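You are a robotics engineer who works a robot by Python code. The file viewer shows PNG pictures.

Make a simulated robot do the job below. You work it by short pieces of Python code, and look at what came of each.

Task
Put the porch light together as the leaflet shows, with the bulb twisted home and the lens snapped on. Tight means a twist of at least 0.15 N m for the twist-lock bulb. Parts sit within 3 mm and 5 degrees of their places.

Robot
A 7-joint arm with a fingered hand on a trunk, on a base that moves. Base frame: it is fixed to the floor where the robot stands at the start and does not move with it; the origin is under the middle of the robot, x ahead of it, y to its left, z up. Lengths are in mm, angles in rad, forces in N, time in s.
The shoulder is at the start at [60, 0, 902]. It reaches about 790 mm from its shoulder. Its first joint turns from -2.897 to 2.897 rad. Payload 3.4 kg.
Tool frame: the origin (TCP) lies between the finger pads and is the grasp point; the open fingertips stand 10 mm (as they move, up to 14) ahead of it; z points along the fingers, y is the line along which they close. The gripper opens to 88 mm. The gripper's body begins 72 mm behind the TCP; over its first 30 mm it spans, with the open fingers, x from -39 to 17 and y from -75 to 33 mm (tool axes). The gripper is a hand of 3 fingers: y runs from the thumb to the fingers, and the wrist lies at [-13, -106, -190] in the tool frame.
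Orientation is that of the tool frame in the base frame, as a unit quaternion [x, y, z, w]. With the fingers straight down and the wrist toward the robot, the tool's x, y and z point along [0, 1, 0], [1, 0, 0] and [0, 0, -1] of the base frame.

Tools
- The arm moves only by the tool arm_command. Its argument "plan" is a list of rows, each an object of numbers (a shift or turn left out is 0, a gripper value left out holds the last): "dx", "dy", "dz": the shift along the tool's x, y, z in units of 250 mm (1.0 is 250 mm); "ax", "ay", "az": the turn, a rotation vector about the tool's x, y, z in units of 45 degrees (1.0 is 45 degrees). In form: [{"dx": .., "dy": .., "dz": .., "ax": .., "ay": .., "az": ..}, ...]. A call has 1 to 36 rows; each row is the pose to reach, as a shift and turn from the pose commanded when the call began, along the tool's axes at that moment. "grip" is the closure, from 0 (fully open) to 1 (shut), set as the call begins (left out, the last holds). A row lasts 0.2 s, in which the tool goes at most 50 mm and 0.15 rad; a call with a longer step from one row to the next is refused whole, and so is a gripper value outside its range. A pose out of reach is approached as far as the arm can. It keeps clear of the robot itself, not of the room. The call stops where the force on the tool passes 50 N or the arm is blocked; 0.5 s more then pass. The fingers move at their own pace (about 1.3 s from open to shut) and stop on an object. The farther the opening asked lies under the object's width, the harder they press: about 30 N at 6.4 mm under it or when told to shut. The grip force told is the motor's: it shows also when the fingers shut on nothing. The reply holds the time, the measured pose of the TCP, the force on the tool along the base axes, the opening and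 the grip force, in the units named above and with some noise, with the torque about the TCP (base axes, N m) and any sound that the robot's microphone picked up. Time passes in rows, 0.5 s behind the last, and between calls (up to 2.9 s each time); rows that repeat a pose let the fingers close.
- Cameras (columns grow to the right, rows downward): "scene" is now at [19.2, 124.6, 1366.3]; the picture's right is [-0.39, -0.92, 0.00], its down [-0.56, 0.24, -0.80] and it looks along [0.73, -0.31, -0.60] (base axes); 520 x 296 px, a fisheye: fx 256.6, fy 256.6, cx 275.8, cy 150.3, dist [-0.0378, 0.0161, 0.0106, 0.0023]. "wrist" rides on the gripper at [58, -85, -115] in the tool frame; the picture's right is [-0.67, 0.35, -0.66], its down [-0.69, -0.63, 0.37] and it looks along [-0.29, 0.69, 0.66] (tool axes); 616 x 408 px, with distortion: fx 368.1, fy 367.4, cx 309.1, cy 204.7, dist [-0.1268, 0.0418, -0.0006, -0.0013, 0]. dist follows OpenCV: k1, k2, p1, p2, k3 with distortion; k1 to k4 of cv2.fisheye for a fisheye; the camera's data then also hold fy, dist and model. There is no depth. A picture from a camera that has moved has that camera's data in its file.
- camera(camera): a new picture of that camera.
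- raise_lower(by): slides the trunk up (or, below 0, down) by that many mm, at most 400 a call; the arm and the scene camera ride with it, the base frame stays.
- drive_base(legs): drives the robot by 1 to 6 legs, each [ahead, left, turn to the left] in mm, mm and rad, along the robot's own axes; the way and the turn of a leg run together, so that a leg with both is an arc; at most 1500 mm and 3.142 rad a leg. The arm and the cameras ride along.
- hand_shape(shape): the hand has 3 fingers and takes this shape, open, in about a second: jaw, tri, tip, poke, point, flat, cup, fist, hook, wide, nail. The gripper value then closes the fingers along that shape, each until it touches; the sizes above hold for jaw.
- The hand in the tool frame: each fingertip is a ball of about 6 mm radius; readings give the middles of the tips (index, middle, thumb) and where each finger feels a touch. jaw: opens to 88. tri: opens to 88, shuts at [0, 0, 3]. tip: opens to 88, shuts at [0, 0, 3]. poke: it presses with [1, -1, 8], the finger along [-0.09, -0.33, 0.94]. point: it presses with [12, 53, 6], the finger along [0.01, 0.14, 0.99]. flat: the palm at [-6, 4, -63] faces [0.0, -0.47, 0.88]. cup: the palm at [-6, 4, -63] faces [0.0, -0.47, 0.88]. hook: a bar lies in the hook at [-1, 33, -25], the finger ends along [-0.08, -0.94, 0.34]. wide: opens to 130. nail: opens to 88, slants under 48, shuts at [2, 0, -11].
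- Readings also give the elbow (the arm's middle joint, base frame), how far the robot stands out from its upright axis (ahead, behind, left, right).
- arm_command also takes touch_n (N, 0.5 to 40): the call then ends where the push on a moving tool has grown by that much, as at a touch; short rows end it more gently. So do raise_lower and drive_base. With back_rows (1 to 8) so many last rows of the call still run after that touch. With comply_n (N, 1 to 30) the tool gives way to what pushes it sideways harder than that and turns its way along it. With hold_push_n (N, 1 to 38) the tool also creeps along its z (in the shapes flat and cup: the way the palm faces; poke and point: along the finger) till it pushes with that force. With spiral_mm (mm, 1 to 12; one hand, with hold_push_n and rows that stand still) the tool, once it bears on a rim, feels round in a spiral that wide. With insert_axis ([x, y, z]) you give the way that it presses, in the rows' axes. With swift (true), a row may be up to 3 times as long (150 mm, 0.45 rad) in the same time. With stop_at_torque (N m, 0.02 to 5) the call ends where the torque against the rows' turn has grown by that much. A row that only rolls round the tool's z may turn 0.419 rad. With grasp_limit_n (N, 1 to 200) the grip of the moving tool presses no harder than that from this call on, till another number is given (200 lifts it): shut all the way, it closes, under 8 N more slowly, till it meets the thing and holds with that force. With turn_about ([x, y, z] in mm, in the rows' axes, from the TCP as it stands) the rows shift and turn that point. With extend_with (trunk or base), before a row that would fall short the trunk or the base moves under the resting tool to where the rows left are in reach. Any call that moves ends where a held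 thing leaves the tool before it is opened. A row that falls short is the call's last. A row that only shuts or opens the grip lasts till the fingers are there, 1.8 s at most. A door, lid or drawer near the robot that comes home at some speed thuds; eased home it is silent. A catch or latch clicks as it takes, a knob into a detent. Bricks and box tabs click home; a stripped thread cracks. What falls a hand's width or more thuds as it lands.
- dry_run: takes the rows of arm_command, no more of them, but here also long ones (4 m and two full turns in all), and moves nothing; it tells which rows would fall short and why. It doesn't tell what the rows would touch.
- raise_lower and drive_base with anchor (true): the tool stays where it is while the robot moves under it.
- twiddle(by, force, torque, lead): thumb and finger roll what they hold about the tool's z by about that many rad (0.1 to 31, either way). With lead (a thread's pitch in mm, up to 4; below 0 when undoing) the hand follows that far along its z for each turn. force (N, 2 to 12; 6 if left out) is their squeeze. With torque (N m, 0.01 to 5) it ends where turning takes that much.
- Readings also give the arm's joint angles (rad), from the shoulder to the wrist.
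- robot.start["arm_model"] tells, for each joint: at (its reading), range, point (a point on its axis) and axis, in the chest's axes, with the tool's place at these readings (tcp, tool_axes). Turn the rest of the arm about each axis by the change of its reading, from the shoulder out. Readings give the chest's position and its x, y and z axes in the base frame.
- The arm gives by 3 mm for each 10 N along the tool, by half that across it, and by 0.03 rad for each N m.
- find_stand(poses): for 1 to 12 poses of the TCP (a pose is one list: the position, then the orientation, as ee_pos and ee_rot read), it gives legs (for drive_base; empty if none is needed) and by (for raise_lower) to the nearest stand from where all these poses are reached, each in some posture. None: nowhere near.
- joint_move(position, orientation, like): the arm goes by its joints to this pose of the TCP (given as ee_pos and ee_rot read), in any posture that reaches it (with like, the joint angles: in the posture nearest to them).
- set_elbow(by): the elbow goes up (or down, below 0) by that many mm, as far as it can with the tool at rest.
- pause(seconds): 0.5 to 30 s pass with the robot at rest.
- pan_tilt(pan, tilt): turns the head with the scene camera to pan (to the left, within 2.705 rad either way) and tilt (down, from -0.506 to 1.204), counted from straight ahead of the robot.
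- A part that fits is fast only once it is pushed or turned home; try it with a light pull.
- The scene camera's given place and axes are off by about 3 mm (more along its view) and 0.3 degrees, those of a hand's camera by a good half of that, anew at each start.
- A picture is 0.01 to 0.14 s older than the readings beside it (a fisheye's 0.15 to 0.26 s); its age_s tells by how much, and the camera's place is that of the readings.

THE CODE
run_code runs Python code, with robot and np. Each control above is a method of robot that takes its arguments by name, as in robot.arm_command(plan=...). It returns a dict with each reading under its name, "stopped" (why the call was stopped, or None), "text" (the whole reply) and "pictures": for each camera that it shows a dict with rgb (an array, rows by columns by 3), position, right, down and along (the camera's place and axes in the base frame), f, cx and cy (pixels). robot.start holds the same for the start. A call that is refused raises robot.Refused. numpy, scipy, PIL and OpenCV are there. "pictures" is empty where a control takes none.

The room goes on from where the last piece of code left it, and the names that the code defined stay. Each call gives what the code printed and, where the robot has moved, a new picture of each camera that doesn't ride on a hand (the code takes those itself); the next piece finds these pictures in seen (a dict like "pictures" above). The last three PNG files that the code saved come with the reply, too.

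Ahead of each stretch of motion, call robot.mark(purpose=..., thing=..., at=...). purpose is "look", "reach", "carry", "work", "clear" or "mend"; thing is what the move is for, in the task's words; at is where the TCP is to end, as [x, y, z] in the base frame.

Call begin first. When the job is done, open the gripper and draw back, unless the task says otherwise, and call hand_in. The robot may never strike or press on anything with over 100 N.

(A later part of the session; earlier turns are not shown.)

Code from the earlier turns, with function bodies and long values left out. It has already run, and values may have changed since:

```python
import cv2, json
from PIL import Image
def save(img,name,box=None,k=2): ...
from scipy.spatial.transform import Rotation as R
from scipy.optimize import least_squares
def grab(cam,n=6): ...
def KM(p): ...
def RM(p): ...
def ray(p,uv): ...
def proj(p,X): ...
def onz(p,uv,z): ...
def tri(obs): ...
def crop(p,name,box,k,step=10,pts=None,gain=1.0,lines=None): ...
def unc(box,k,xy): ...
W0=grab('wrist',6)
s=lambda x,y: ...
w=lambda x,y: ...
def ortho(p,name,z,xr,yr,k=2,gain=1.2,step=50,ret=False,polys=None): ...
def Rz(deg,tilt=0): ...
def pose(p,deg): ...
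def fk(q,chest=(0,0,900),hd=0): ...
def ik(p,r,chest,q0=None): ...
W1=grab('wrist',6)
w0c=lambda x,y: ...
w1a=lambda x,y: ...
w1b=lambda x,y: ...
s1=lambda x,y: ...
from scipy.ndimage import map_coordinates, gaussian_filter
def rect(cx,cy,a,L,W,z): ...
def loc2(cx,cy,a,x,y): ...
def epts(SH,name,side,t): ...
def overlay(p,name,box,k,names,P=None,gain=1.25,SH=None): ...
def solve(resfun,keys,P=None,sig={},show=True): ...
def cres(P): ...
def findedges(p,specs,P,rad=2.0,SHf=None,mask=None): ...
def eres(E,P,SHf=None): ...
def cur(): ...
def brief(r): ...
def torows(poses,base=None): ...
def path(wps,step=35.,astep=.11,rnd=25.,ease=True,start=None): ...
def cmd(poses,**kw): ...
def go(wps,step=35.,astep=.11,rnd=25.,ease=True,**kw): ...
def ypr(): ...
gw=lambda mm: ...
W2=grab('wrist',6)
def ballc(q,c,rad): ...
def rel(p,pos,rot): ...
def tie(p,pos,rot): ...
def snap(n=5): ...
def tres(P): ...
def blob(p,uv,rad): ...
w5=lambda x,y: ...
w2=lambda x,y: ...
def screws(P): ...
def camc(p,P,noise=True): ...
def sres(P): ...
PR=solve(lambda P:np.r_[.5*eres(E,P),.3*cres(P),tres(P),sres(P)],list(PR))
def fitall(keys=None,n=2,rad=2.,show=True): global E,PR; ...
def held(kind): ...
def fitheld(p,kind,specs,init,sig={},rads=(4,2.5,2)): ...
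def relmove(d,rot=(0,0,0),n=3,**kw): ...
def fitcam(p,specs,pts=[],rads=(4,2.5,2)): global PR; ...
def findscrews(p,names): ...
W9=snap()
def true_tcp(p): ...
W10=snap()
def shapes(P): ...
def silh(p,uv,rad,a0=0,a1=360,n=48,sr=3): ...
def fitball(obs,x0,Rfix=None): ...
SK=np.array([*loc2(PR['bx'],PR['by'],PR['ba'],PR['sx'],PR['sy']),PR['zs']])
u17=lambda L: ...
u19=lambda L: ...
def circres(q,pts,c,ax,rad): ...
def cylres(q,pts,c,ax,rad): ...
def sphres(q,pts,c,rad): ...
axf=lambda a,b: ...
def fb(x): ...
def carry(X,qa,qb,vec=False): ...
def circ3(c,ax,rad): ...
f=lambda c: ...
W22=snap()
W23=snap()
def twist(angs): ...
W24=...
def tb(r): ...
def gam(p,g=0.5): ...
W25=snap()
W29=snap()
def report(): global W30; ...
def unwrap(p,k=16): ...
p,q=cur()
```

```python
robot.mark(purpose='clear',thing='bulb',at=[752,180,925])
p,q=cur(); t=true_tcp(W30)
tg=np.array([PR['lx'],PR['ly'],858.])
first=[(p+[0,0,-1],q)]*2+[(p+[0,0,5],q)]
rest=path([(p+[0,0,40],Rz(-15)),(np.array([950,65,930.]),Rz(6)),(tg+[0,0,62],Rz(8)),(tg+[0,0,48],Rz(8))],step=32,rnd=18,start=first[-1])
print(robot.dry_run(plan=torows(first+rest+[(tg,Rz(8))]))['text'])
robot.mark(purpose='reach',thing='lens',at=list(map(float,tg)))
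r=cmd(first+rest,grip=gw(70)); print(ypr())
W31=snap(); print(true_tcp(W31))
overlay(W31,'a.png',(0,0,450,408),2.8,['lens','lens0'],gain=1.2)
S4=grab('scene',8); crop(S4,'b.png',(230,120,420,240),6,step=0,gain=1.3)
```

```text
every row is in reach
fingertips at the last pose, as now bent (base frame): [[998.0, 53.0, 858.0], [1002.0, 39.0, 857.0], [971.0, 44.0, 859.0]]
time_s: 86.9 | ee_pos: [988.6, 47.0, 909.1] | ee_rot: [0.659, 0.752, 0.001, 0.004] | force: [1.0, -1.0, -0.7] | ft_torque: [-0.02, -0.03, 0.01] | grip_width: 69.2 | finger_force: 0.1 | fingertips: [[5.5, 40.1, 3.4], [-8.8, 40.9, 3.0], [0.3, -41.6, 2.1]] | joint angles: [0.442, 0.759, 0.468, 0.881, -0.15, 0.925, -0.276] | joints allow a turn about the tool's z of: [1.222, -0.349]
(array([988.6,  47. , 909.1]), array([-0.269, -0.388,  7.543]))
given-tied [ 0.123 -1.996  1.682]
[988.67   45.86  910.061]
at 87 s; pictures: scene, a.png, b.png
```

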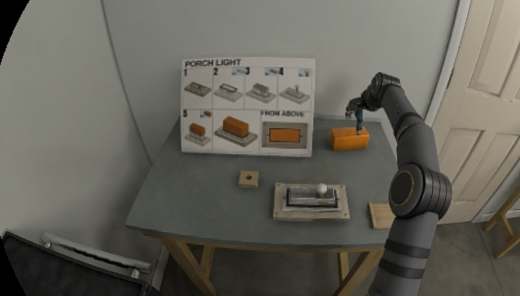

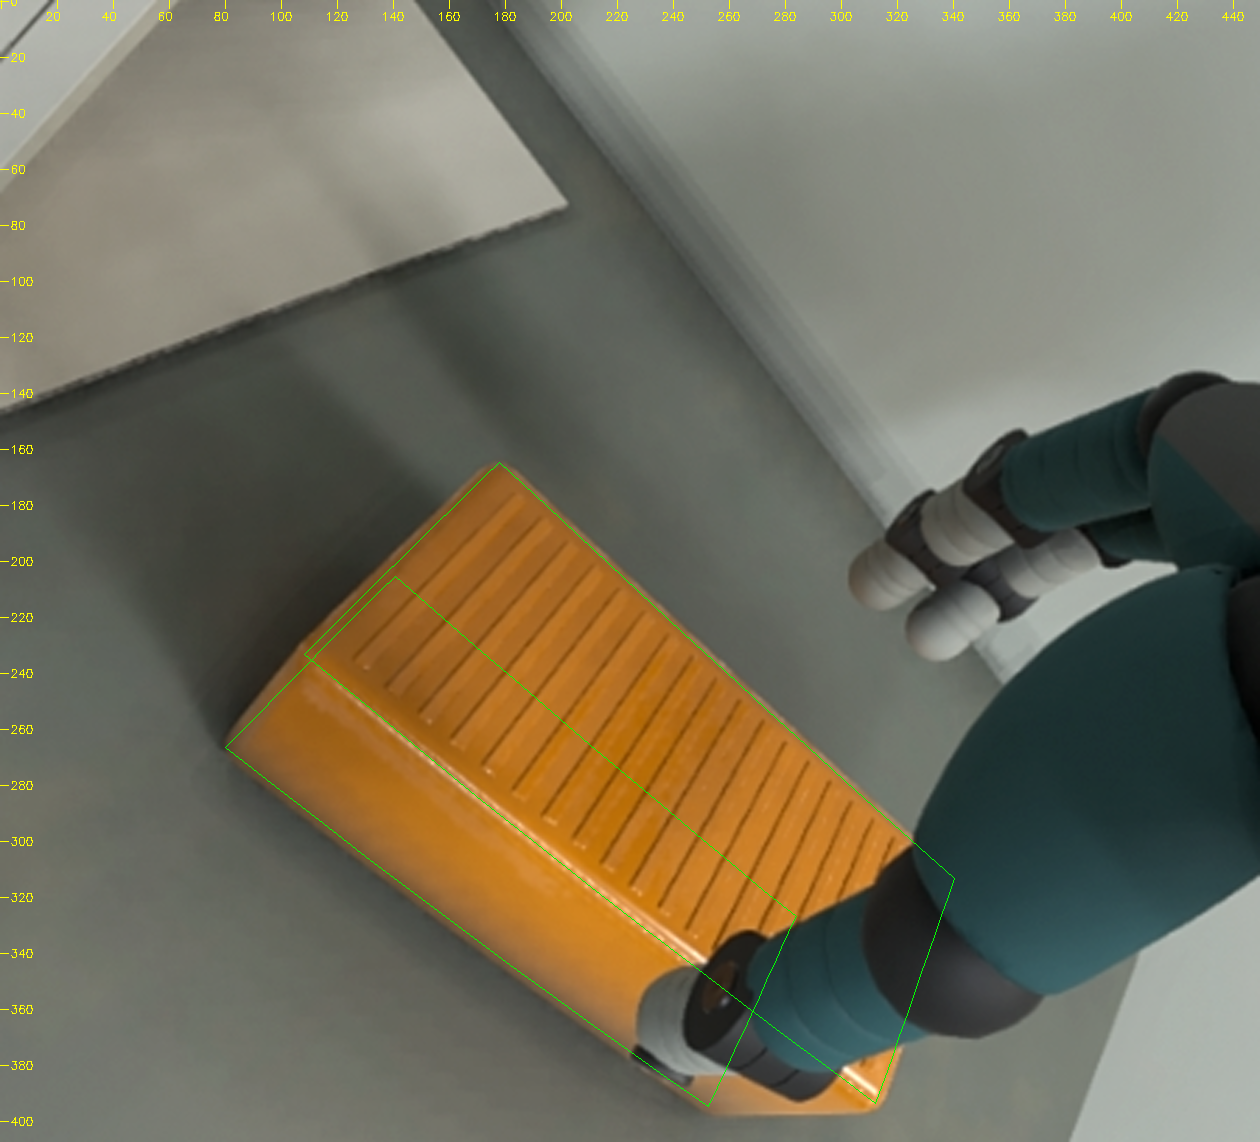

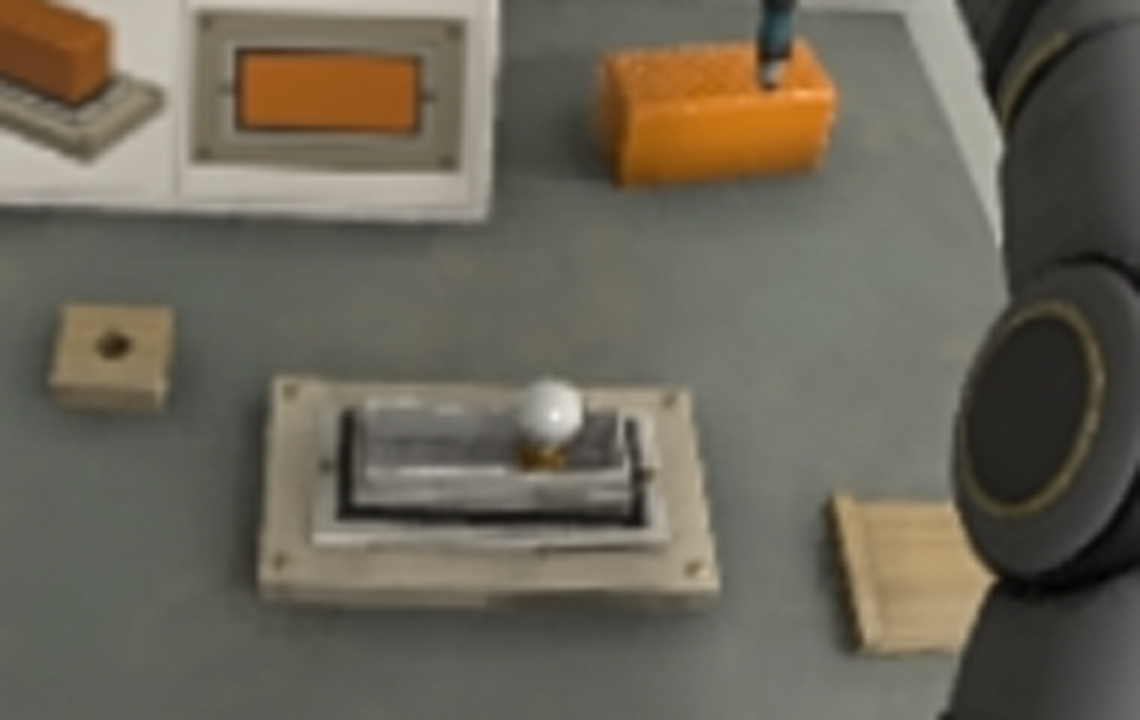

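```python
def sdf(X,L,W,Hh,rho,rv):
    # X in the lens frame, origin at the bottom middle; top edges rounded by rho, upright edges by rv
    a=np.abs(X[...,:2])-[W/2-rv,L/2-rv]; d2=np.linalg.norm(np.maximum(a,0),axis=-1)+np.minimum(a.max(-1),0)-rv
    b=np.stack([d2+rho,X[...,2]-Hh+rho],-1); top=np.linalg.norm(np.maximum(b,0),axis=-1)+np.minimum(b.max(-1),0)-rho
    c=np.stack([top,-X[...,2]],-1); return np.linalg.norm(np.maximum(c,0),axis=-1)+np.minimum(c.max(-1),0)
def raymin(o,d,c,Q,dims):
    o=Q.inv().apply(o-c); d=Q.inv().apply(d); t0=-(d@o); lo=t0-110; hi=t0+110
    for _ in range(28):
        m1=lo+(hi-lo)*.382; m2=lo+(hi-lo)*.618; f1=sdf(o+d*m1[:,None],*dims); f2=sdf(o+d*m2[:,None],*dims); k=f1<f2
        hi=np.where(k,m2,hi); lo=np.where(k,lo,m1)
    return sdf(o+d*((lo+hi)/2)[:,None],*dims)
def outline(p,c,Q,dims,tol=2.5,n=90):
    img=p['rgb'].astype(float); o=img[...,0]-img[...,2]; m=((o>45)&(img[...,0]>1.28*img[...,1])).astype(np.uint8)
    cs,_=cv2.findContours(m,cv2.RETR_LIST,cv2.CHAIN_APPROX_NONE); pts=np.vstack([x[:,0] for x in cs if len(x)>12]).astype(float)
    pts=pts[(pts[:,0]>4)&(pts[:,1]>4)&(pts[:,0]<img.shape[1]-5)&(pts[:,1]<img.shape[0]-5)]
    q=camc(p,PR); pts=pts[np.abs(raymin(q['position'],ray(q,pts),c,Q,dims))<tol]
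    ms=gaussian_filter(m.astype(float),2); gy,gx=np.gradient(ms); out=[]
    for u in pts[np.linspace(0,len(pts)-1,min(n,len(pts))).astype(int)]:
        nn=-np.array([gx[int(u[1]),int(u[0])],gy[int(u[1]),int(u[0])]]); nn/=np.linalg.norm(nn)+1e-9; s_=np.arange(-3.5,4.5,.1); P_=u+s_[:,None]*nn
        pr=map_coordinates(o,[P_[:,1],P_[:,0]],order=1); hi_,lo_=pr[:8].mean(),pr[-8:].mean()
        if hi_-lo_<35: continue
        j=np.argmax(pr<(hi_+lo_)/2); out.append(P_[j])
    return np.array(out)
x=np.array([PR['lx'],PR['ly'],8.,122.5,50,54.5,3,3]); views=[W0,W1,W2,W9,W10,W31]
for it,tol in enumerate((3,2,1.5)):
    c=np.array([x[0],x[1],PR['zt']]); Q=R.from_euler('z',x[2],degrees=True)
    O=[(camc(p,PR),outline(p,c,Q,x[3:8],tol)) for p in views]; O=[(q,ray(q,u),u) for q,u in O]
    def f(y):
        c=np.array([y[0],y[1],PR['zt']]); Q=R.from_euler('z',y[2],degrees=True); dd=y[8:].reshape(-1,3)
        return np.r_[np.concatenate([raymin(q['position']+e,d,c,Q,y[3:8])/(.0012*np.linalg.norm(q['position']-c)+.1)/2 for (q,d,u),e in zip(O,dd)]),y[8:]/.5]
    s_=least_squares(f,np.r_[x[:8],np.zeros(3*len(O))],loss='soft_l1',diff_step=None,x_scale=1.,method='trf',jac='3-point'); x=s_.x
print(x[:8],x[8:].reshape(-1,3),np.sqrt(np.diag(np.linalg.inv(s_.jac.T@s_.jac)))[:8],np.sqrt(np.mean(s_.fun**2)),sep='\n')
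crop(W31,'a.png',(60,140,350,408),4,step=20,pts=O[-1][2])
```

```text
Traceback (most recent call last):
  File "code61", line 33, in <module>
    print(x[:8],x[8:].reshape(-1,3),np.sqrt(np.diag(np.linalg.inv(s_.jac.T@s_.jac)))[:8],np.sqrt(np.mean(s_.fun**2)),sep='\n')
                                                    ~~~~~~~~~~~~~^^^^^^^^^^^^^^^^^
numpy.linalg.LinAlgError: Singular matrix
at 87 s; pictures: none, as the robot has not moved
```

```python
print(x[:8],x[8:].reshape(-1,3),np.sqrt(np.mean(s_.fun**2)),[len(o[2]) for o in O],sep='\n')
crop(W31,'a.png',(60,140,350,408),4,step=20,pts=O[-1][2])
crop(W2,'b.png',(250,0,410,100),6,step=20,pts=O[2][2])
```

```text
[  989.887    50.249     7.899   122.192    49.5      52.903    -1.233 -1000.589]
[[-0.131  0.262 -0.207]
 [-0.109  0.354 -0.04 ]
 [-0.124 -0.037 -0.413]
 [-0.129 -0.278 -0.115]
 [-0.135  0.079  0.049]
 [ 0.739 -0.116 -0.921]]
0.4082069114461643
[90, 90, 90, 90, 90, 86]
at 87 s; pictures: a.png, b.png
```

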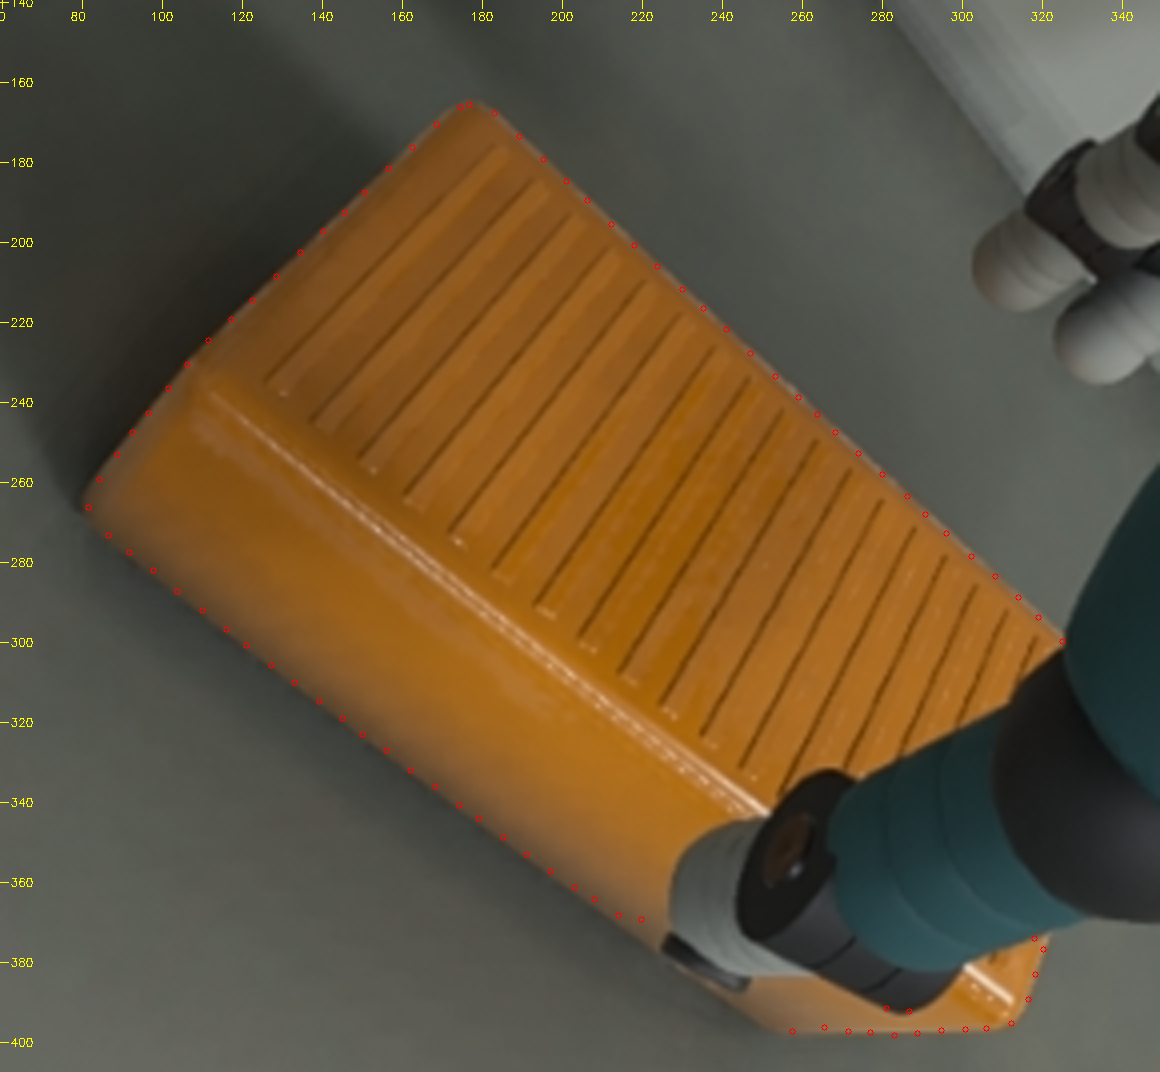

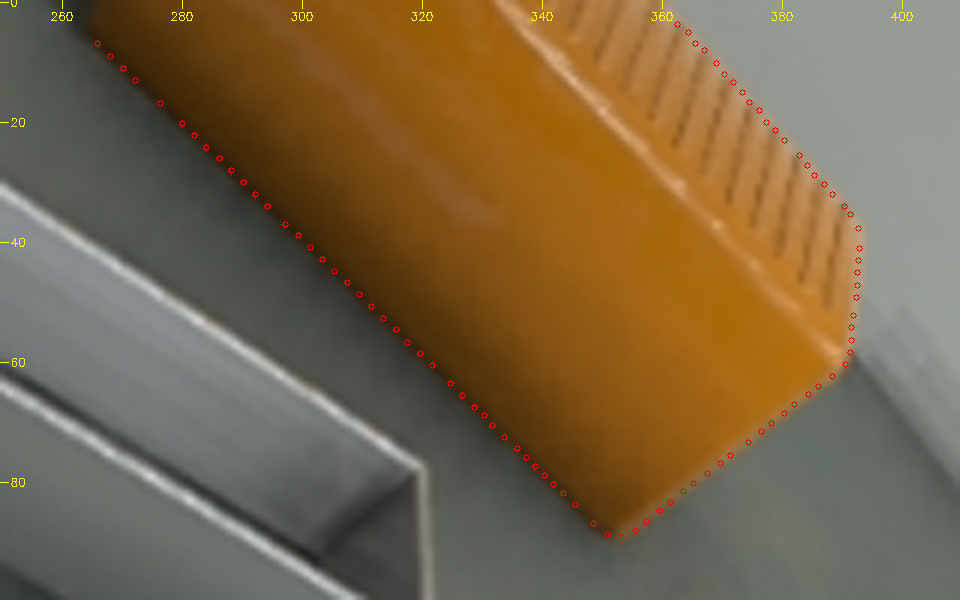

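```python
LX=x[:3].copy()
tg=np.array([LX[0]+.6,LX[1]+.3,858.]); t=true_tcp(W31)+x[-3:]; d=tg-t; print(d)
p,q=cur(); r=go([(p+d*[1,1,.35],Rz(7.9)),(p+d,Rz(7.9))],step=20,rnd=10); print(ypr())
p,q=cur(); r=cmd([(p,q)],grip=1.0,grasp_limit_n=22); print(ypr())
W32=snap(); print(true_tcp(W32))
overlay(W32,'a.png',(0,0,616,408),2,['lens','lens0'],gain=1.2)
```

```text
[  1.078   4.806 -51.14 ]
time_s: 88.5 | ee_pos: [990.1, 51.4, 858.0] | ee_rot: [0.655, 0.756, -0.001, -0.001] | force: [0.1, -0.9, -0.2] | ft_torque: [-0.03, -0.03, -0.04] | grip_width: 69.2 | finger_force: 0.1 | fingertips: [[5.5, 40.1, 3.4], [-8.8, 40.9, 3.0], [0.3, -41.6, 2.1]] | joint angles: [0.482, 0.784, 0.517, 1.026, -0.204, 0.784, -0.258] | joints allow a turn about the tool's z of: [1.222, -0.524]
(array([990.1,  51.4, 858. ]), array([0.012, 0.162, 8.189]))
time_s: 89.9 | ee_pos: [990.1, 51.5, 858.1] | ee_rot: [0.655, 0.756, -0.001, -0.001] | force: [-0.4, -0.1, 0.3] | mean force: [-0.16, 0.07, 0.14] | ft_torque: [0.02, -0.03, -0.01] | grip_width: 45.7 | finger_force: 21.9 | fingertips: [[4.7, 30.5, 2.6], [-8.8, 30.9, 3.3], [-0.6, -28.0, 3.0]] | touch: [[4.3, 26.8, 3.0], [-8.9, 27.3, 3.0], [-0.5, -25.0, 3.0]] | joint angles: [0.482, 0.784, 0.515, 1.026, -0.204, 0.784, -0.258] | joints allow a turn about the tool's z of: [1.222, -0.524]
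(array([990.1,  51.5, 858.1]), array([0.012, 0.162, 8.189]))
given-tied [-0.09   0.024  0.398]
[990.049  51.514 858.327]
at 90 s; pictures: scene, a.png
```

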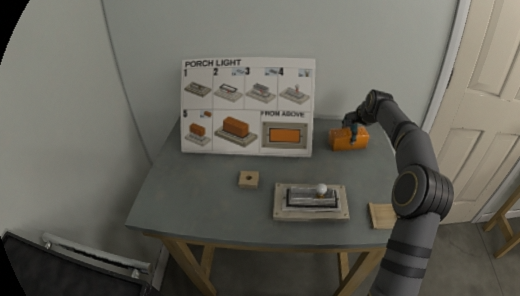

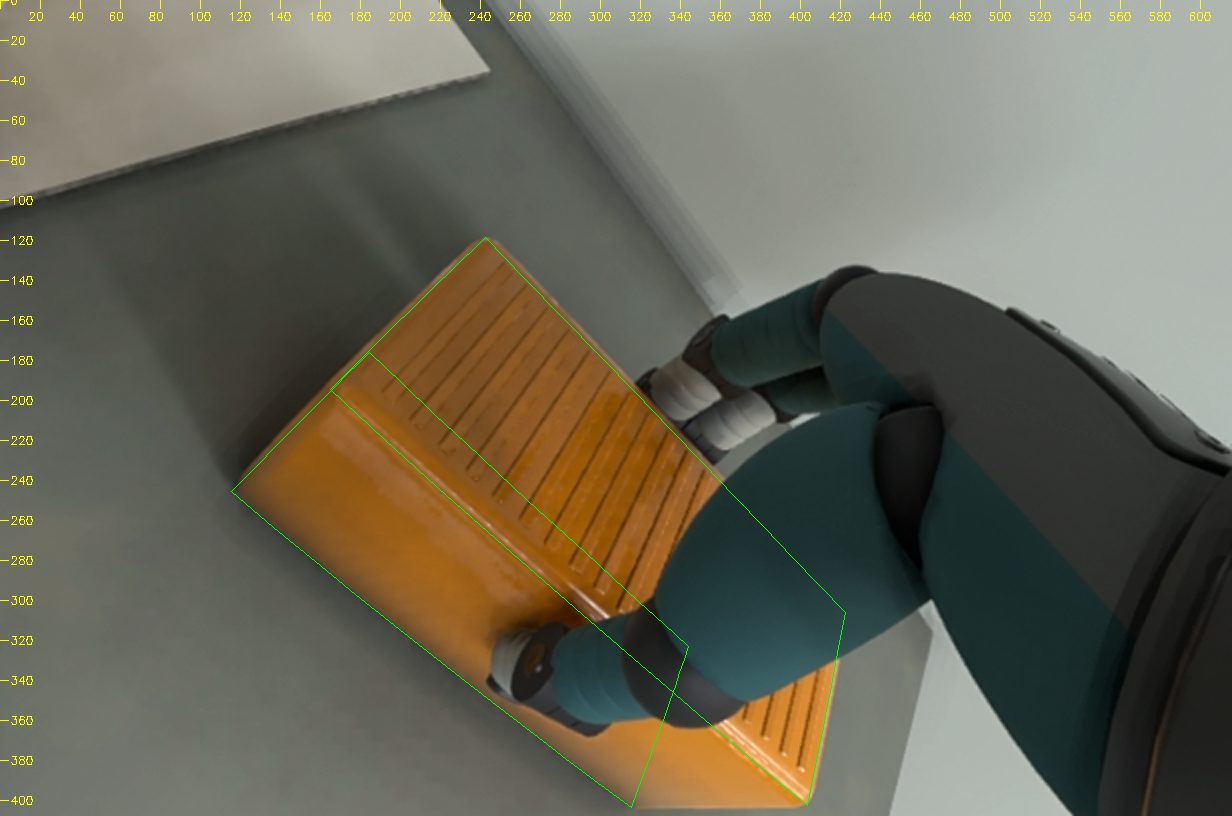

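```python
tg=np.array([748.5,198.6,910.])
robot.mark(purpose='carry',thing='lens',at=[748.5,198.6,884])
p,q=cur(); off=p-true_tcp(W32)
ps=path([(p+[0,0,45],q),(np.array([900,95,950.]),Rz(4)),(tg+off+[0,0,45],Rz(-2.9)),(tg+off,Rz(-2.9))],step=28,rnd=16)
r=cmd(ps); print(ypr())
W33=snap(); print(true_tcp(W33))
overlay(W33,'a.png',(0,0,616,408),2.2,['board','rim','sg0'],gain=1.2)
```

```text
time_s: 93.7 | ee_pos: [748.2, 200.1, 910.0] | ee_rot: [0.726, 0.687, -0.002, 0.001] | force: [0.0, 0.6, -0.2] | ft_torque: [0.01, 0.04, 0.01] | grip_width: 42.2 | finger_force: 21.7 | fingertips: [[4.7, 30.5, 2.6], [-8.3, 30.4, 3.9], [0.7, -29.2, 2.6]] | touch: [[5.2, 26.9, 2.2], [-9.0, 26.9, 3.4], [0.4, -24.9, 2.8]] | joint angles: [0.536, -0.389, 0.641, 2.175, 0.182, 0.649, 0.086] | joints allow a turn about the tool's z of: [2.443, -2.967]
(array([748.2, 200.1, 910. ]), array([-0.245,  0.074, -3.162]))
given-tied [-0.097 -1.036  0.743]
[748.145 199.508 910.425]
at 94 s; pictures: scene, a.png
```

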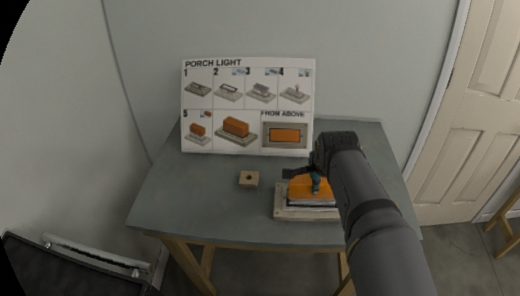

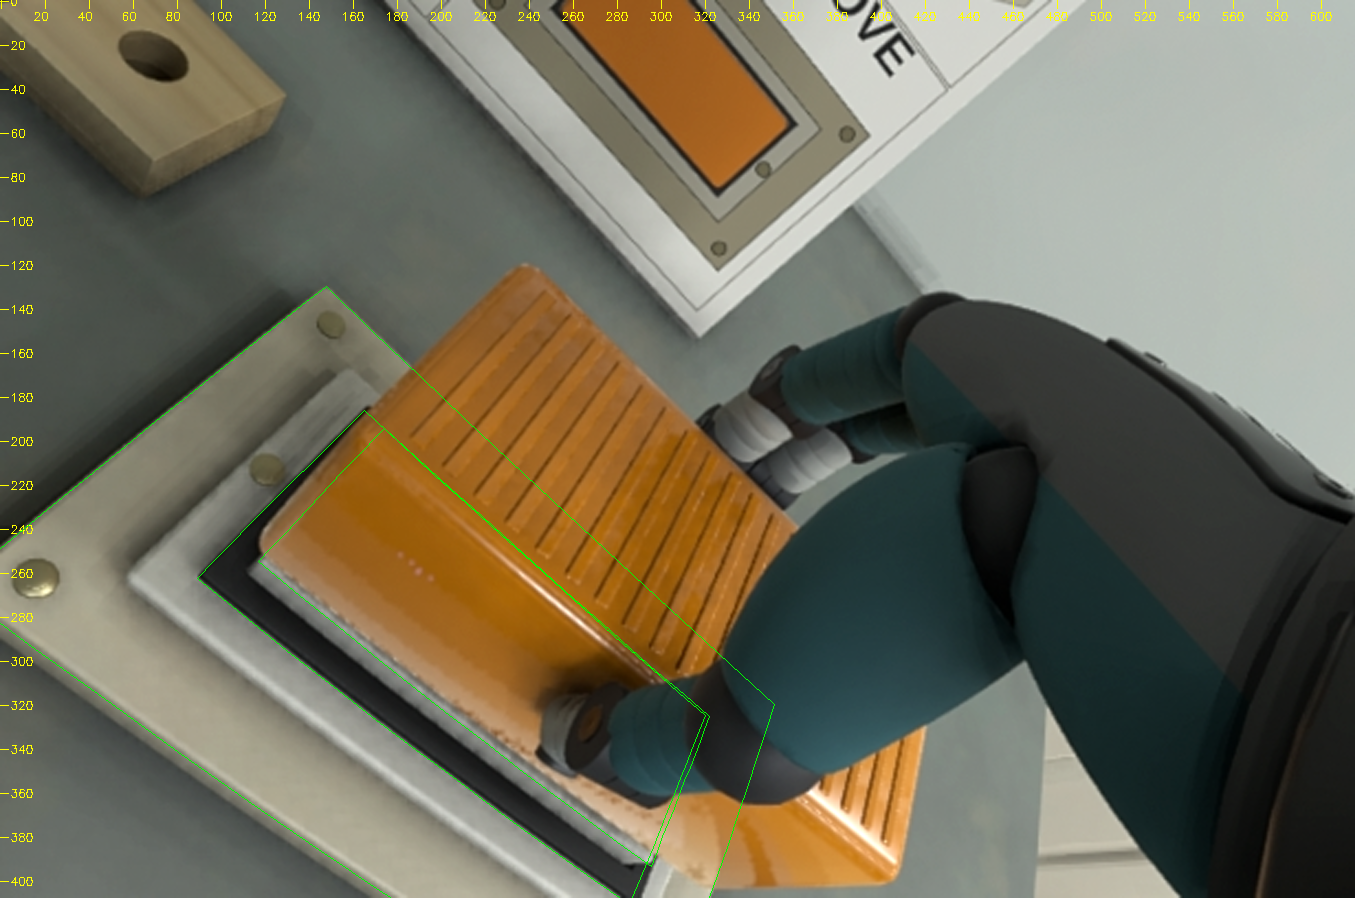

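```python
BS2=[('board','L',1),('board','B',1,.78,.97),('sg0','F',-1,.03,.9),('sg','L',-1,.3,.95)]
fitcam(W33,BS2,findscrews(W33,['BL','FL','PL']),rads=(3,2))
def sdf(X,L,W,Hh,rho,rb):
    # rounded box, origin at the bottom middle: rho on top and upright edges, rb on the bottom edges
    a=np.abs(X[...,:2])-[W/2-rho,L/2-rho]; d2=np.linalg.norm(np.maximum(a,0),axis=-1)+np.minimum(a.max(-1),0)-rho
    up=X[...,2]>Hh/2; rr=np.where(up,rho,rb); b=np.stack([d2+rr,np.abs(X[...,2]-Hh/2)-Hh/2+rr],-1)
    return np.linalg.norm(np.maximum(b,0),axis=-1)+np.minimum(b.max(-1),0)-rr
def outline2(p,c,Q,dims,tol=2.5,n=110):
    img=p['rgb'].astype(float); o=img[...,0]-img[...,2]; m=((o>40)&(img[...,0]>1.18*img[...,1])).astype(np.uint8)
    m=cv2.morphologyEx(m,cv2.MORPH_CLOSE,np.ones((3,3)))
    cs,_=cv2.findContours(m,cv2.RETR_LIST,cv2.CHAIN_APPROX_NONE); pts=np.vstack([x[:,0] for x in cs if len(x)>12]).astype(float)
    pts=pts[(pts[:,0]>4)&(pts[:,1]>4)&(pts[:,0]<img.shape[1]-5)&(pts[:,1]<img.shape[0]-5)]
    q=camc(p,PR); pts=pts[np.abs(raymin(q['position'],ray(q,pts),c,Q,dims))<tol]
    ms=gaussian_filter(m.astype(float),2.5); gy,gx=np.gradient(ms); out=[]; Y=img@[.3,.59,.11]
    for u in pts[np.linspace(0,len(pts)-1,min(n,len(pts))).astype(int)]:
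        nn=-np.array([gx[int(u[1]),int(u[0])],gy[int(u[1]),int(u[0])]]); nn/=np.linalg.norm(nn)+1e-9; s_=np.arange(-1.5,4.,.1); P_=u+s_[:,None]*nn
        pr=map_coordinates(Y,[P_[:,1],P_[:,0]],order=1); g=gaussian_filter(np.abs(pr[10:]-pr[:-10]),3); j=np.argmax(g)
        if g[j]<7 or j<1 or j>len(g)-2: continue
        out.append(P_[j+5])
    return np.array(out)
views=[W0,W1,W2,W31]; t33=true_tcp(W33); r33=W33['tcp'][1]
y=np.r_[LX,123.5,51.5,55,3,1, t33+r33.apply([-1.3,1,36.3]),0,0,-3.4, np.zeros(3*len(views))]
for it,tol in enumerate((2.5,2)):
    c=np.array([y[0],y[1],PR['zt']]); Q=R.from_euler('z',y[2],degrees=True)
    O=[(camc(p,PR),outline2(p,c,Q,y[3:8],tol)) for p in views]; O=[(q,ray(q,u),u) for q,u in O]
    q33=camc(W33,PR); u33=outline2(W33,y[8:11],R.from_euler('xyz',y[11:14],degrees=True),y[3:8],tol,160); d33=ray(q33,u33)
    def f(y):
        c=np.array([y[0],y[1],PR['zt']]); Q=R.from_euler('z',y[2],degrees=True); dd=y[14:].reshape(-1,3); Qh=R.from_euler('xyz',y[11:14],degrees=True)
        ct=r33.inv().apply(y[8:11]+Qh.apply([0,0,33.3])-t33)
        return np.r_[np.concatenate([raymin(q['position']+e,d,c,Q,y[3:8])/(.0012*np.linalg.norm(q['position']-c)+.1)/2 for (q,d,u),e in zip(O,dd)]),raymin(q33['position'],d33,y[8:11],Qh,y[3:8])/.5,y[14:]/.5,(y[4]-51.7)/.4,(y[6]-3)/1,(y[7]-1.2)/.6,(ct[1]-1.0)/.5,(ct[2]-3)/.7]
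    s_=least_squares(f,y,loss='soft_l1',jac='3-point'); y=s_.x
sd=np.sqrt(np.diag(np.linalg.inv(s_.jac.T@s_.jac))); print(y[:14],sd[:14],np.sqrt(np.mean(s_.fun**2)),sep='\n'); print(t33,r33.inv().apply(y[8:11]-t33),[PR[k] for k in('bx','by','ba')])
crop(W33,'a.png',(90,105,440,408),3.6,step=20,pts=u33)
```

```text
BL [-0.08 -0.38] FL [-1.7  -2.37] PL [ 0.22 -0.68] i35_0=-0.21(0.13) i35_1=-0.26(0.12) i35_2=-0.22(0.34) i35_3=0.01(0.09) i35_4=-0.04(0.09) i35_5=0.03(0.05)
rms 0.9034937829466646
[989.97   50.233   8.018 123.274  51.411  52.611  -0.808  -0.464 749.009 196.651 873.937  -1.993  -0.563  -2.34 ]
[0.326 0.248 0.186 0.359 0.303 0.358 2.473 1.534 0.234 0.221 0.359 0.114 0.134 0.135]
0.5911963347677153
[747.811 199.186 910.154] [-2.336  1.321 36.226] [np.float64(749.4466934140632), np.float64(197.27417745236957), np.float64(-2.905635625103221)]
at 94 s; pictures: a.png
```

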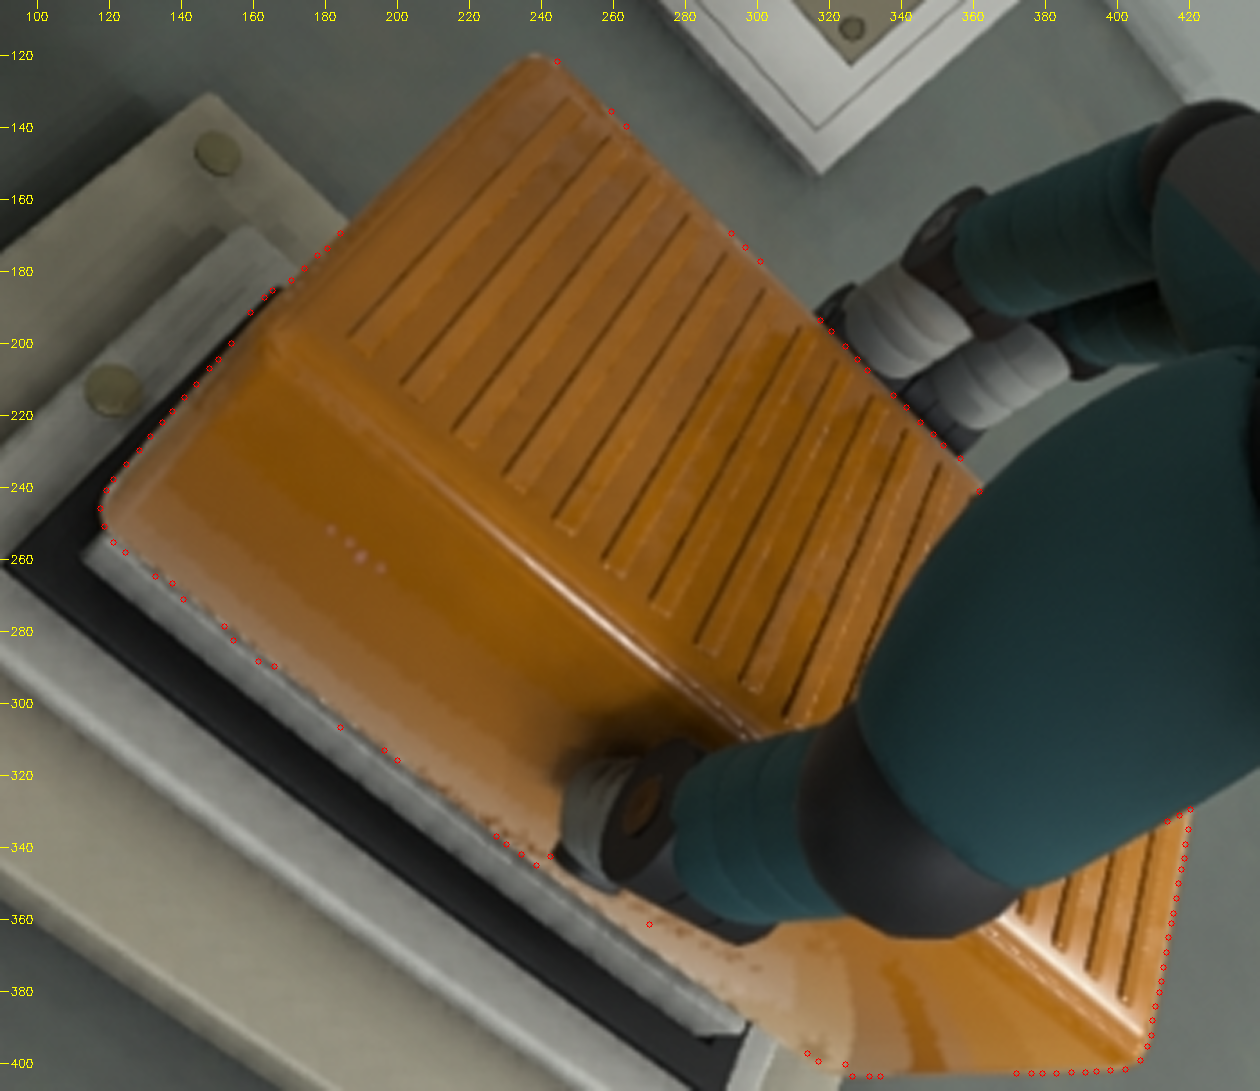

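```python
for k in range(6): PR[W33['id']+str(k)]=0
fitcam(W33,BS2,findscrews(W33,['BL','PL']),rads=(3,2)); t33=true_tcp(W33); q33=camc(W33,PR)
def outline3(p,poly,n=3.):
    img=p['rgb'].astype(float); out=[]
    for seg in poly:
        seg=np.array(seg,float)
        for a,b in zip(seg[:-1],seg[1:]):
            L=np.linalg.norm(b-a); d=(b-a)/L; nn=np.array([d[1],-d[0]])
            for t in np.arange(.5,max(1,round(L/(n*2))))/max(1,round(L/(n*2))):
                u=a+(b-a)*t; s_=np.arange(-2.6,2.61,.1); P_=u+s_[:,None,None]*nn+np.array([-.7,0,.7])[None,:,None]*d
                pr=np.stack([map_coordinates(img[...,c],[P_[...,1],P_[...,0]],order=1).mean(1) for c in range(3)],1)
                g=gaussian_filter(np.linalg.norm(pr[10:]-pr[:-10],axis=1),4); j=np.argmax(g)
                if 0<j<len(g)-1: out.append(u+s_[j+5]*nn)
    return np.array(out)
U=lambda L:[unc((90,105),3.6,x) for x in L]
u33=outline3(W33,[U([(752,1018),(690,973)]),U([(550,875),(400,764),(250,650),(125,553),(108,535),(100,512),(105,490),(120,470),(250,317),(345,222),(500,72),(517,57),(535,53),(555,61),(575,78),(700,205),(830,333),(975,480)]),U([(1190,815),(1170,930),(1148,1035),(1135,1060),(1110,1073),(1000,1076),(850,1077),(825,1070),(795,1050),(760,1024)])])
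U=lambda L:[unc((60,140),4,x) for x in L]
u31=outline3(W31,[U([(655,935),(400,752),(100,530),(82,510),(84,490),(195,352),(450,110),(472,100),(495,108),(780,370),(1055,635)]),U([(1048,940),(1025,1005),(1010,1028),(985,1033),(790,1034),(765,1022),(720,990)])])
crop(W33,'a.png',(90,105,440,408),3.6,step=20,pts=u33); crop(W31,'b.png',(60,140,350,408),3,step=20,pts=u31,gain=1.3)
O[-1]=(O[-1][0],ray(O[-1][0],u31),u31); d33=ray(q33,u33)
for rho in (3,4.5):
    y[6]=rho; y[7]=rho*.7; y[5]=55
    def f(y):
        c=np.array([y[0],y[1],PR['zt']]); Q=R.from_euler('z',y[2],degrees=True); dd=y[14:].reshape(-1,3); Qh=R.from_euler('xyz',y[11:14],degrees=True)
        ct=r33.inv().apply(y[8:11]+Qh.apply([0,0,33.3])-t33)
        return np.r_[np.concatenate([raymin(q['position']+e,d,c,Q,y[3:8])/(.0012*np.linalg.norm(q['position']-c)+.1)/2 for (q,d,u),e in zip(O,dd)]),raymin(q33['position'],d33,y[8:11],Qh,y[3:8])/.4,y[14:]/.5,(y[4]-51.7)/.4,(y[6]-rho)/2,(y[7]-rho*.7)/2,(ct[1]-1.0)/.5,(ct[2]-3)/.7]
    s_=least_squares(f,y,loss='soft_l1',jac='3-point'); y=s_.x
    print(y[:14],np.sqrt(np.mean(s_.fun**2)))
print(t33)
```

```text
BL [-0.08 -0.38] PL [ 0.22 -0.68] i35_0=-0.23(0.13) i35_1=-0.21(0.12) i35_2=-0.11(0.34) i35_3=-0.00(0.09) i35_4=-0.01(0.09) i35_5=-0.00(0.05)
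rms 0.17090926618802904
[989.964  49.886   7.78  125.071  52.744  54.254   4.554   1.642 748.615 196.375 874.244  -1.165  -0.333  -2.21 ] 0.549002027240743
[989.604  49.862   7.805 124.88   52.819  54.74    4.836   2.847 748.321 196.549 874.11   -1.087  -0.236  -2.143] 0.5489912074331785
[747.903 199.308 910.302]
at 94 s; pictures: a.png, b.png
```

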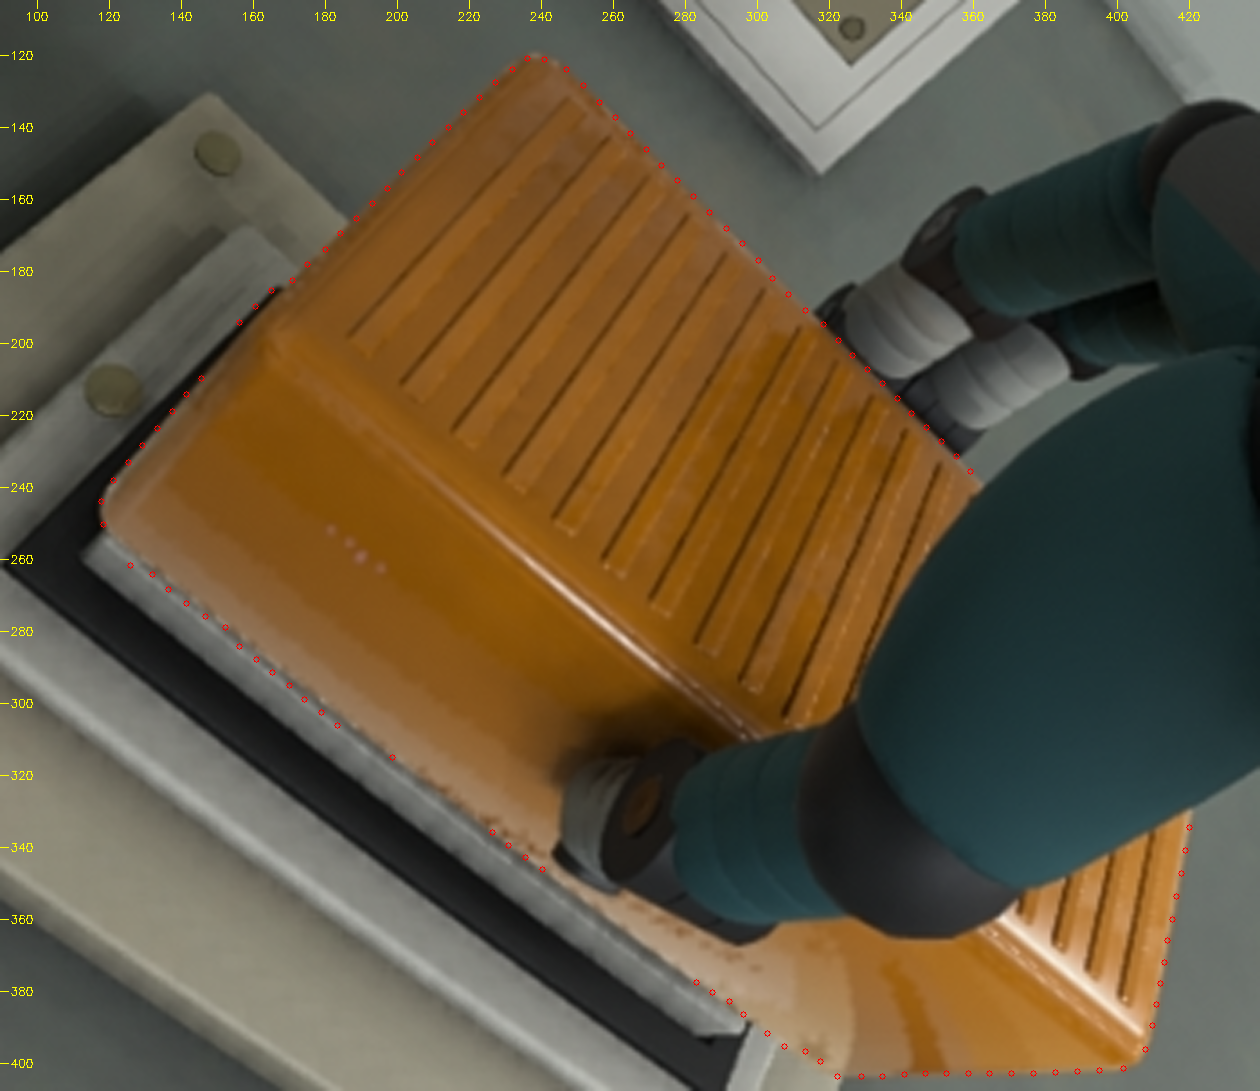

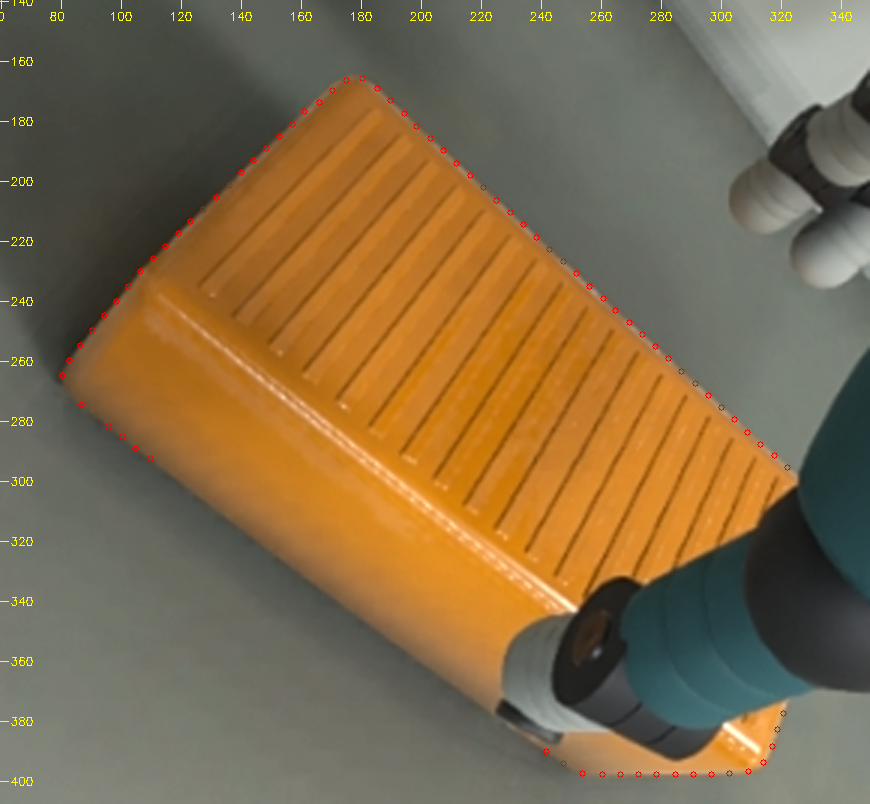

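```python
LD=y[3:8].copy(); Lc=np.array([748.5,196.45,874.2]); LQ=R.from_euler('xyz',[-1.1,-.3,-2.2],degrees=True)
p,q=cur(); Q=R.from_euler('xyz',(1.1,0.3,-0.7),degrees=True)
r=cmd([(p+[1.15*a,.1*a,-dz],R.from_rotvec(Q.as_rotvec()*a)*q) for a,dz in ((.5,3),(1,7.5),(1,12),(1,15.5),(1,18.5),(1,21.5),(1,24.5),(1,27))],touch_n=5); print(ypr())
def lensnow(name='a.png'):
    global W34
    W34=snap(); fitcam(W34,[('board','L',1),('board','B',1,.88,.97),('sg0','F',-1,.03,.5)],findscrews(W34,['BL','PL']),rads=(3,2)); q_=camc(W34,PR)
    c=carry(Lc,q33,q_); M=np.array([carry(v,q33,q_,True) for v in LQ.as_matrix().T]).T
    print('lens bottom if unmoved in hand',c,R.from_matrix(M).as_euler('xyz',degrees=True),'tcp',true_tcp(W34))
    crop(W34,name,(0,60,450,408),2.8,step=20,gain=1.2,pts=u33[::3])
lensnow()
```

```text
time_s: 96.1 | ee_pos: [750.1, 200.4, 886.1] | ee_rot: [0.73, 0.683, 0.008, -0.008] | force: [2.9, -1.9, 1.5] | ft_torque: [0.01, 0.03, 0.01] | grip_width: 42.2 | finger_force: 21.9 | fingertips: [[4.7, 30.5, 2.6], [-8.3, 30.4, 3.9], [0.7, -29.2, 2.6]] | touch: [[4.3, 27.1, 3.0], [-9.1, 26.6, 2.8], [0.2, -25.1, 3.1]] | joint angles: [0.534, -0.356, 0.651, 2.232, 0.188, 0.562, 0.099] | joints allow a turn about the tool's z of: [2.618, -3.316] | heard: snap | stopped in row 8: the force on the tool changed by as much as was asked; the commanded pose now lies on the row's line, as far along as the tool got
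STOPPED stopped in row 8: the force on the tool changed by as much as was asked; the commanded pose now lies on the row's line, as far along as the tool got
(array([750.1, 200.4, 886.1]), array([ 1.296,  0.043, -3.81 ]))
given-tied [-0.713 -1.16   0.795]
BL [-0.76 -1.19] PL [-1.43 -2.4 ] i36_0=-0.28(0.12) i36_1=-0.83(0.11) i36_2=-0.04(0.35) i36_3=0.01(0.10) i36_4=0.05(0.10) i36_5=0.03(0.07)
rms 0.4782818086190871
lens bottom if unmoved in hand [749.966 197.011 850.333] [ 0.406 -0.225 -2.828] tcp [749.474 198.841 886.594]
at 96 s; pictures: scene, a.png
```

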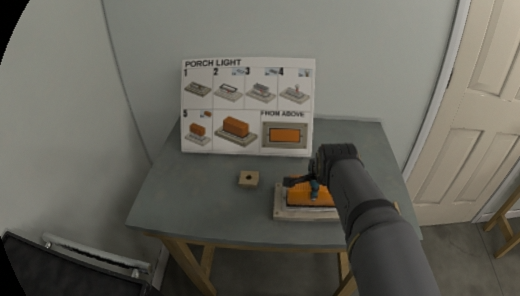

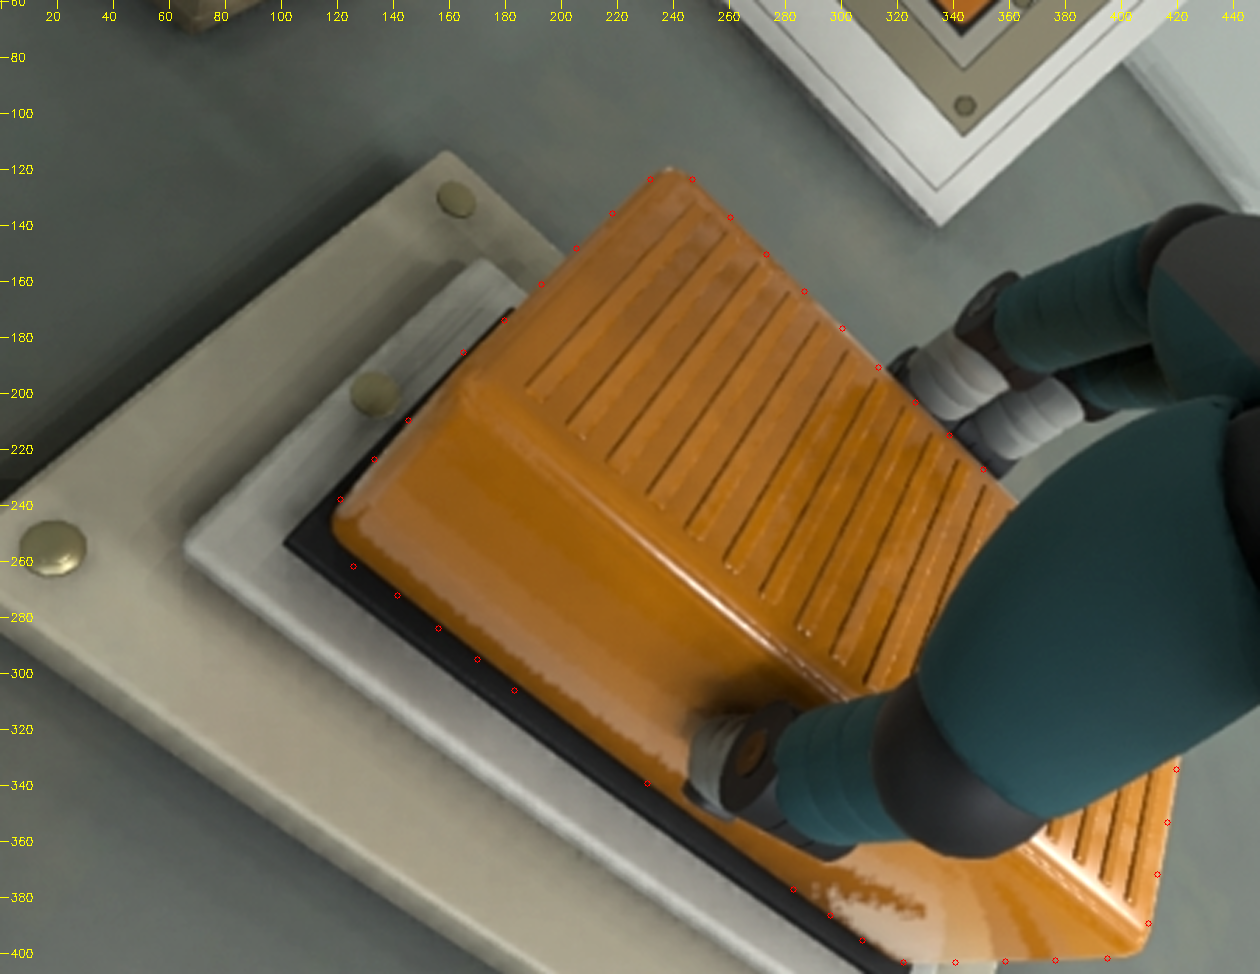

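```python
robot.mark(purpose='work',thing='lens',at=[749.5,198.8,883.5])
p,q=cur(); W34a=W34
r=cmd([(p+[.3,-.2,0],q)]*7,hold_push_n=15); print(ypr())
lensnow()
```

```text
time_s: 97.6 | ee_pos: [748.9, 199.7, 884.8] | ee_rot: [0.729, 0.684, 0.011, -0.006] | force: [0.7, -1.8, 15.0] | mean force: [0.99, -1.18, 12.98] | ft_torque: [-0.04, 0.05, 0.06] | grip_width: 42.1 | finger_force: 22.2 | fingertips: [[4.7, 30.5, 2.6], [-10.5, 30.0, 3.4], [0.8, -28.8, 2.1]] | touch: [[4.9, 26.4, 3.3], [-10.1, 27.1, 3.3], [-0.4, -25.3, 2.2]] | joint angles: [0.534, -0.353, 0.654, 2.238, 0.187, 0.55, 0.101] | joints allow a turn about the tool's z of: [2.967, -3.491]
(array([748.9, 199.7, 884.8]), array([ 1.39 , -0.361, -3.653]))
given-tied [ 0.018 -1.357  0.728]
BL [0.07 1.37] PL [-0.57  1.01] i37_0=0.57(0.12) i37_1=0.37(0.11) i37_2=0.18(0.35) i37_3=0.02(0.10) i37_4=0.05(0.10) i37_5=0.05(0.07)
rms 0.39775894451486915
lens bottom if unmoved in hand [750.264 197.392 849.22 ] [ 0.414 -0.581 -2.702] tcp [749.517 199.168 885.49 ]
at 98 s; pictures: scene, a.png
```

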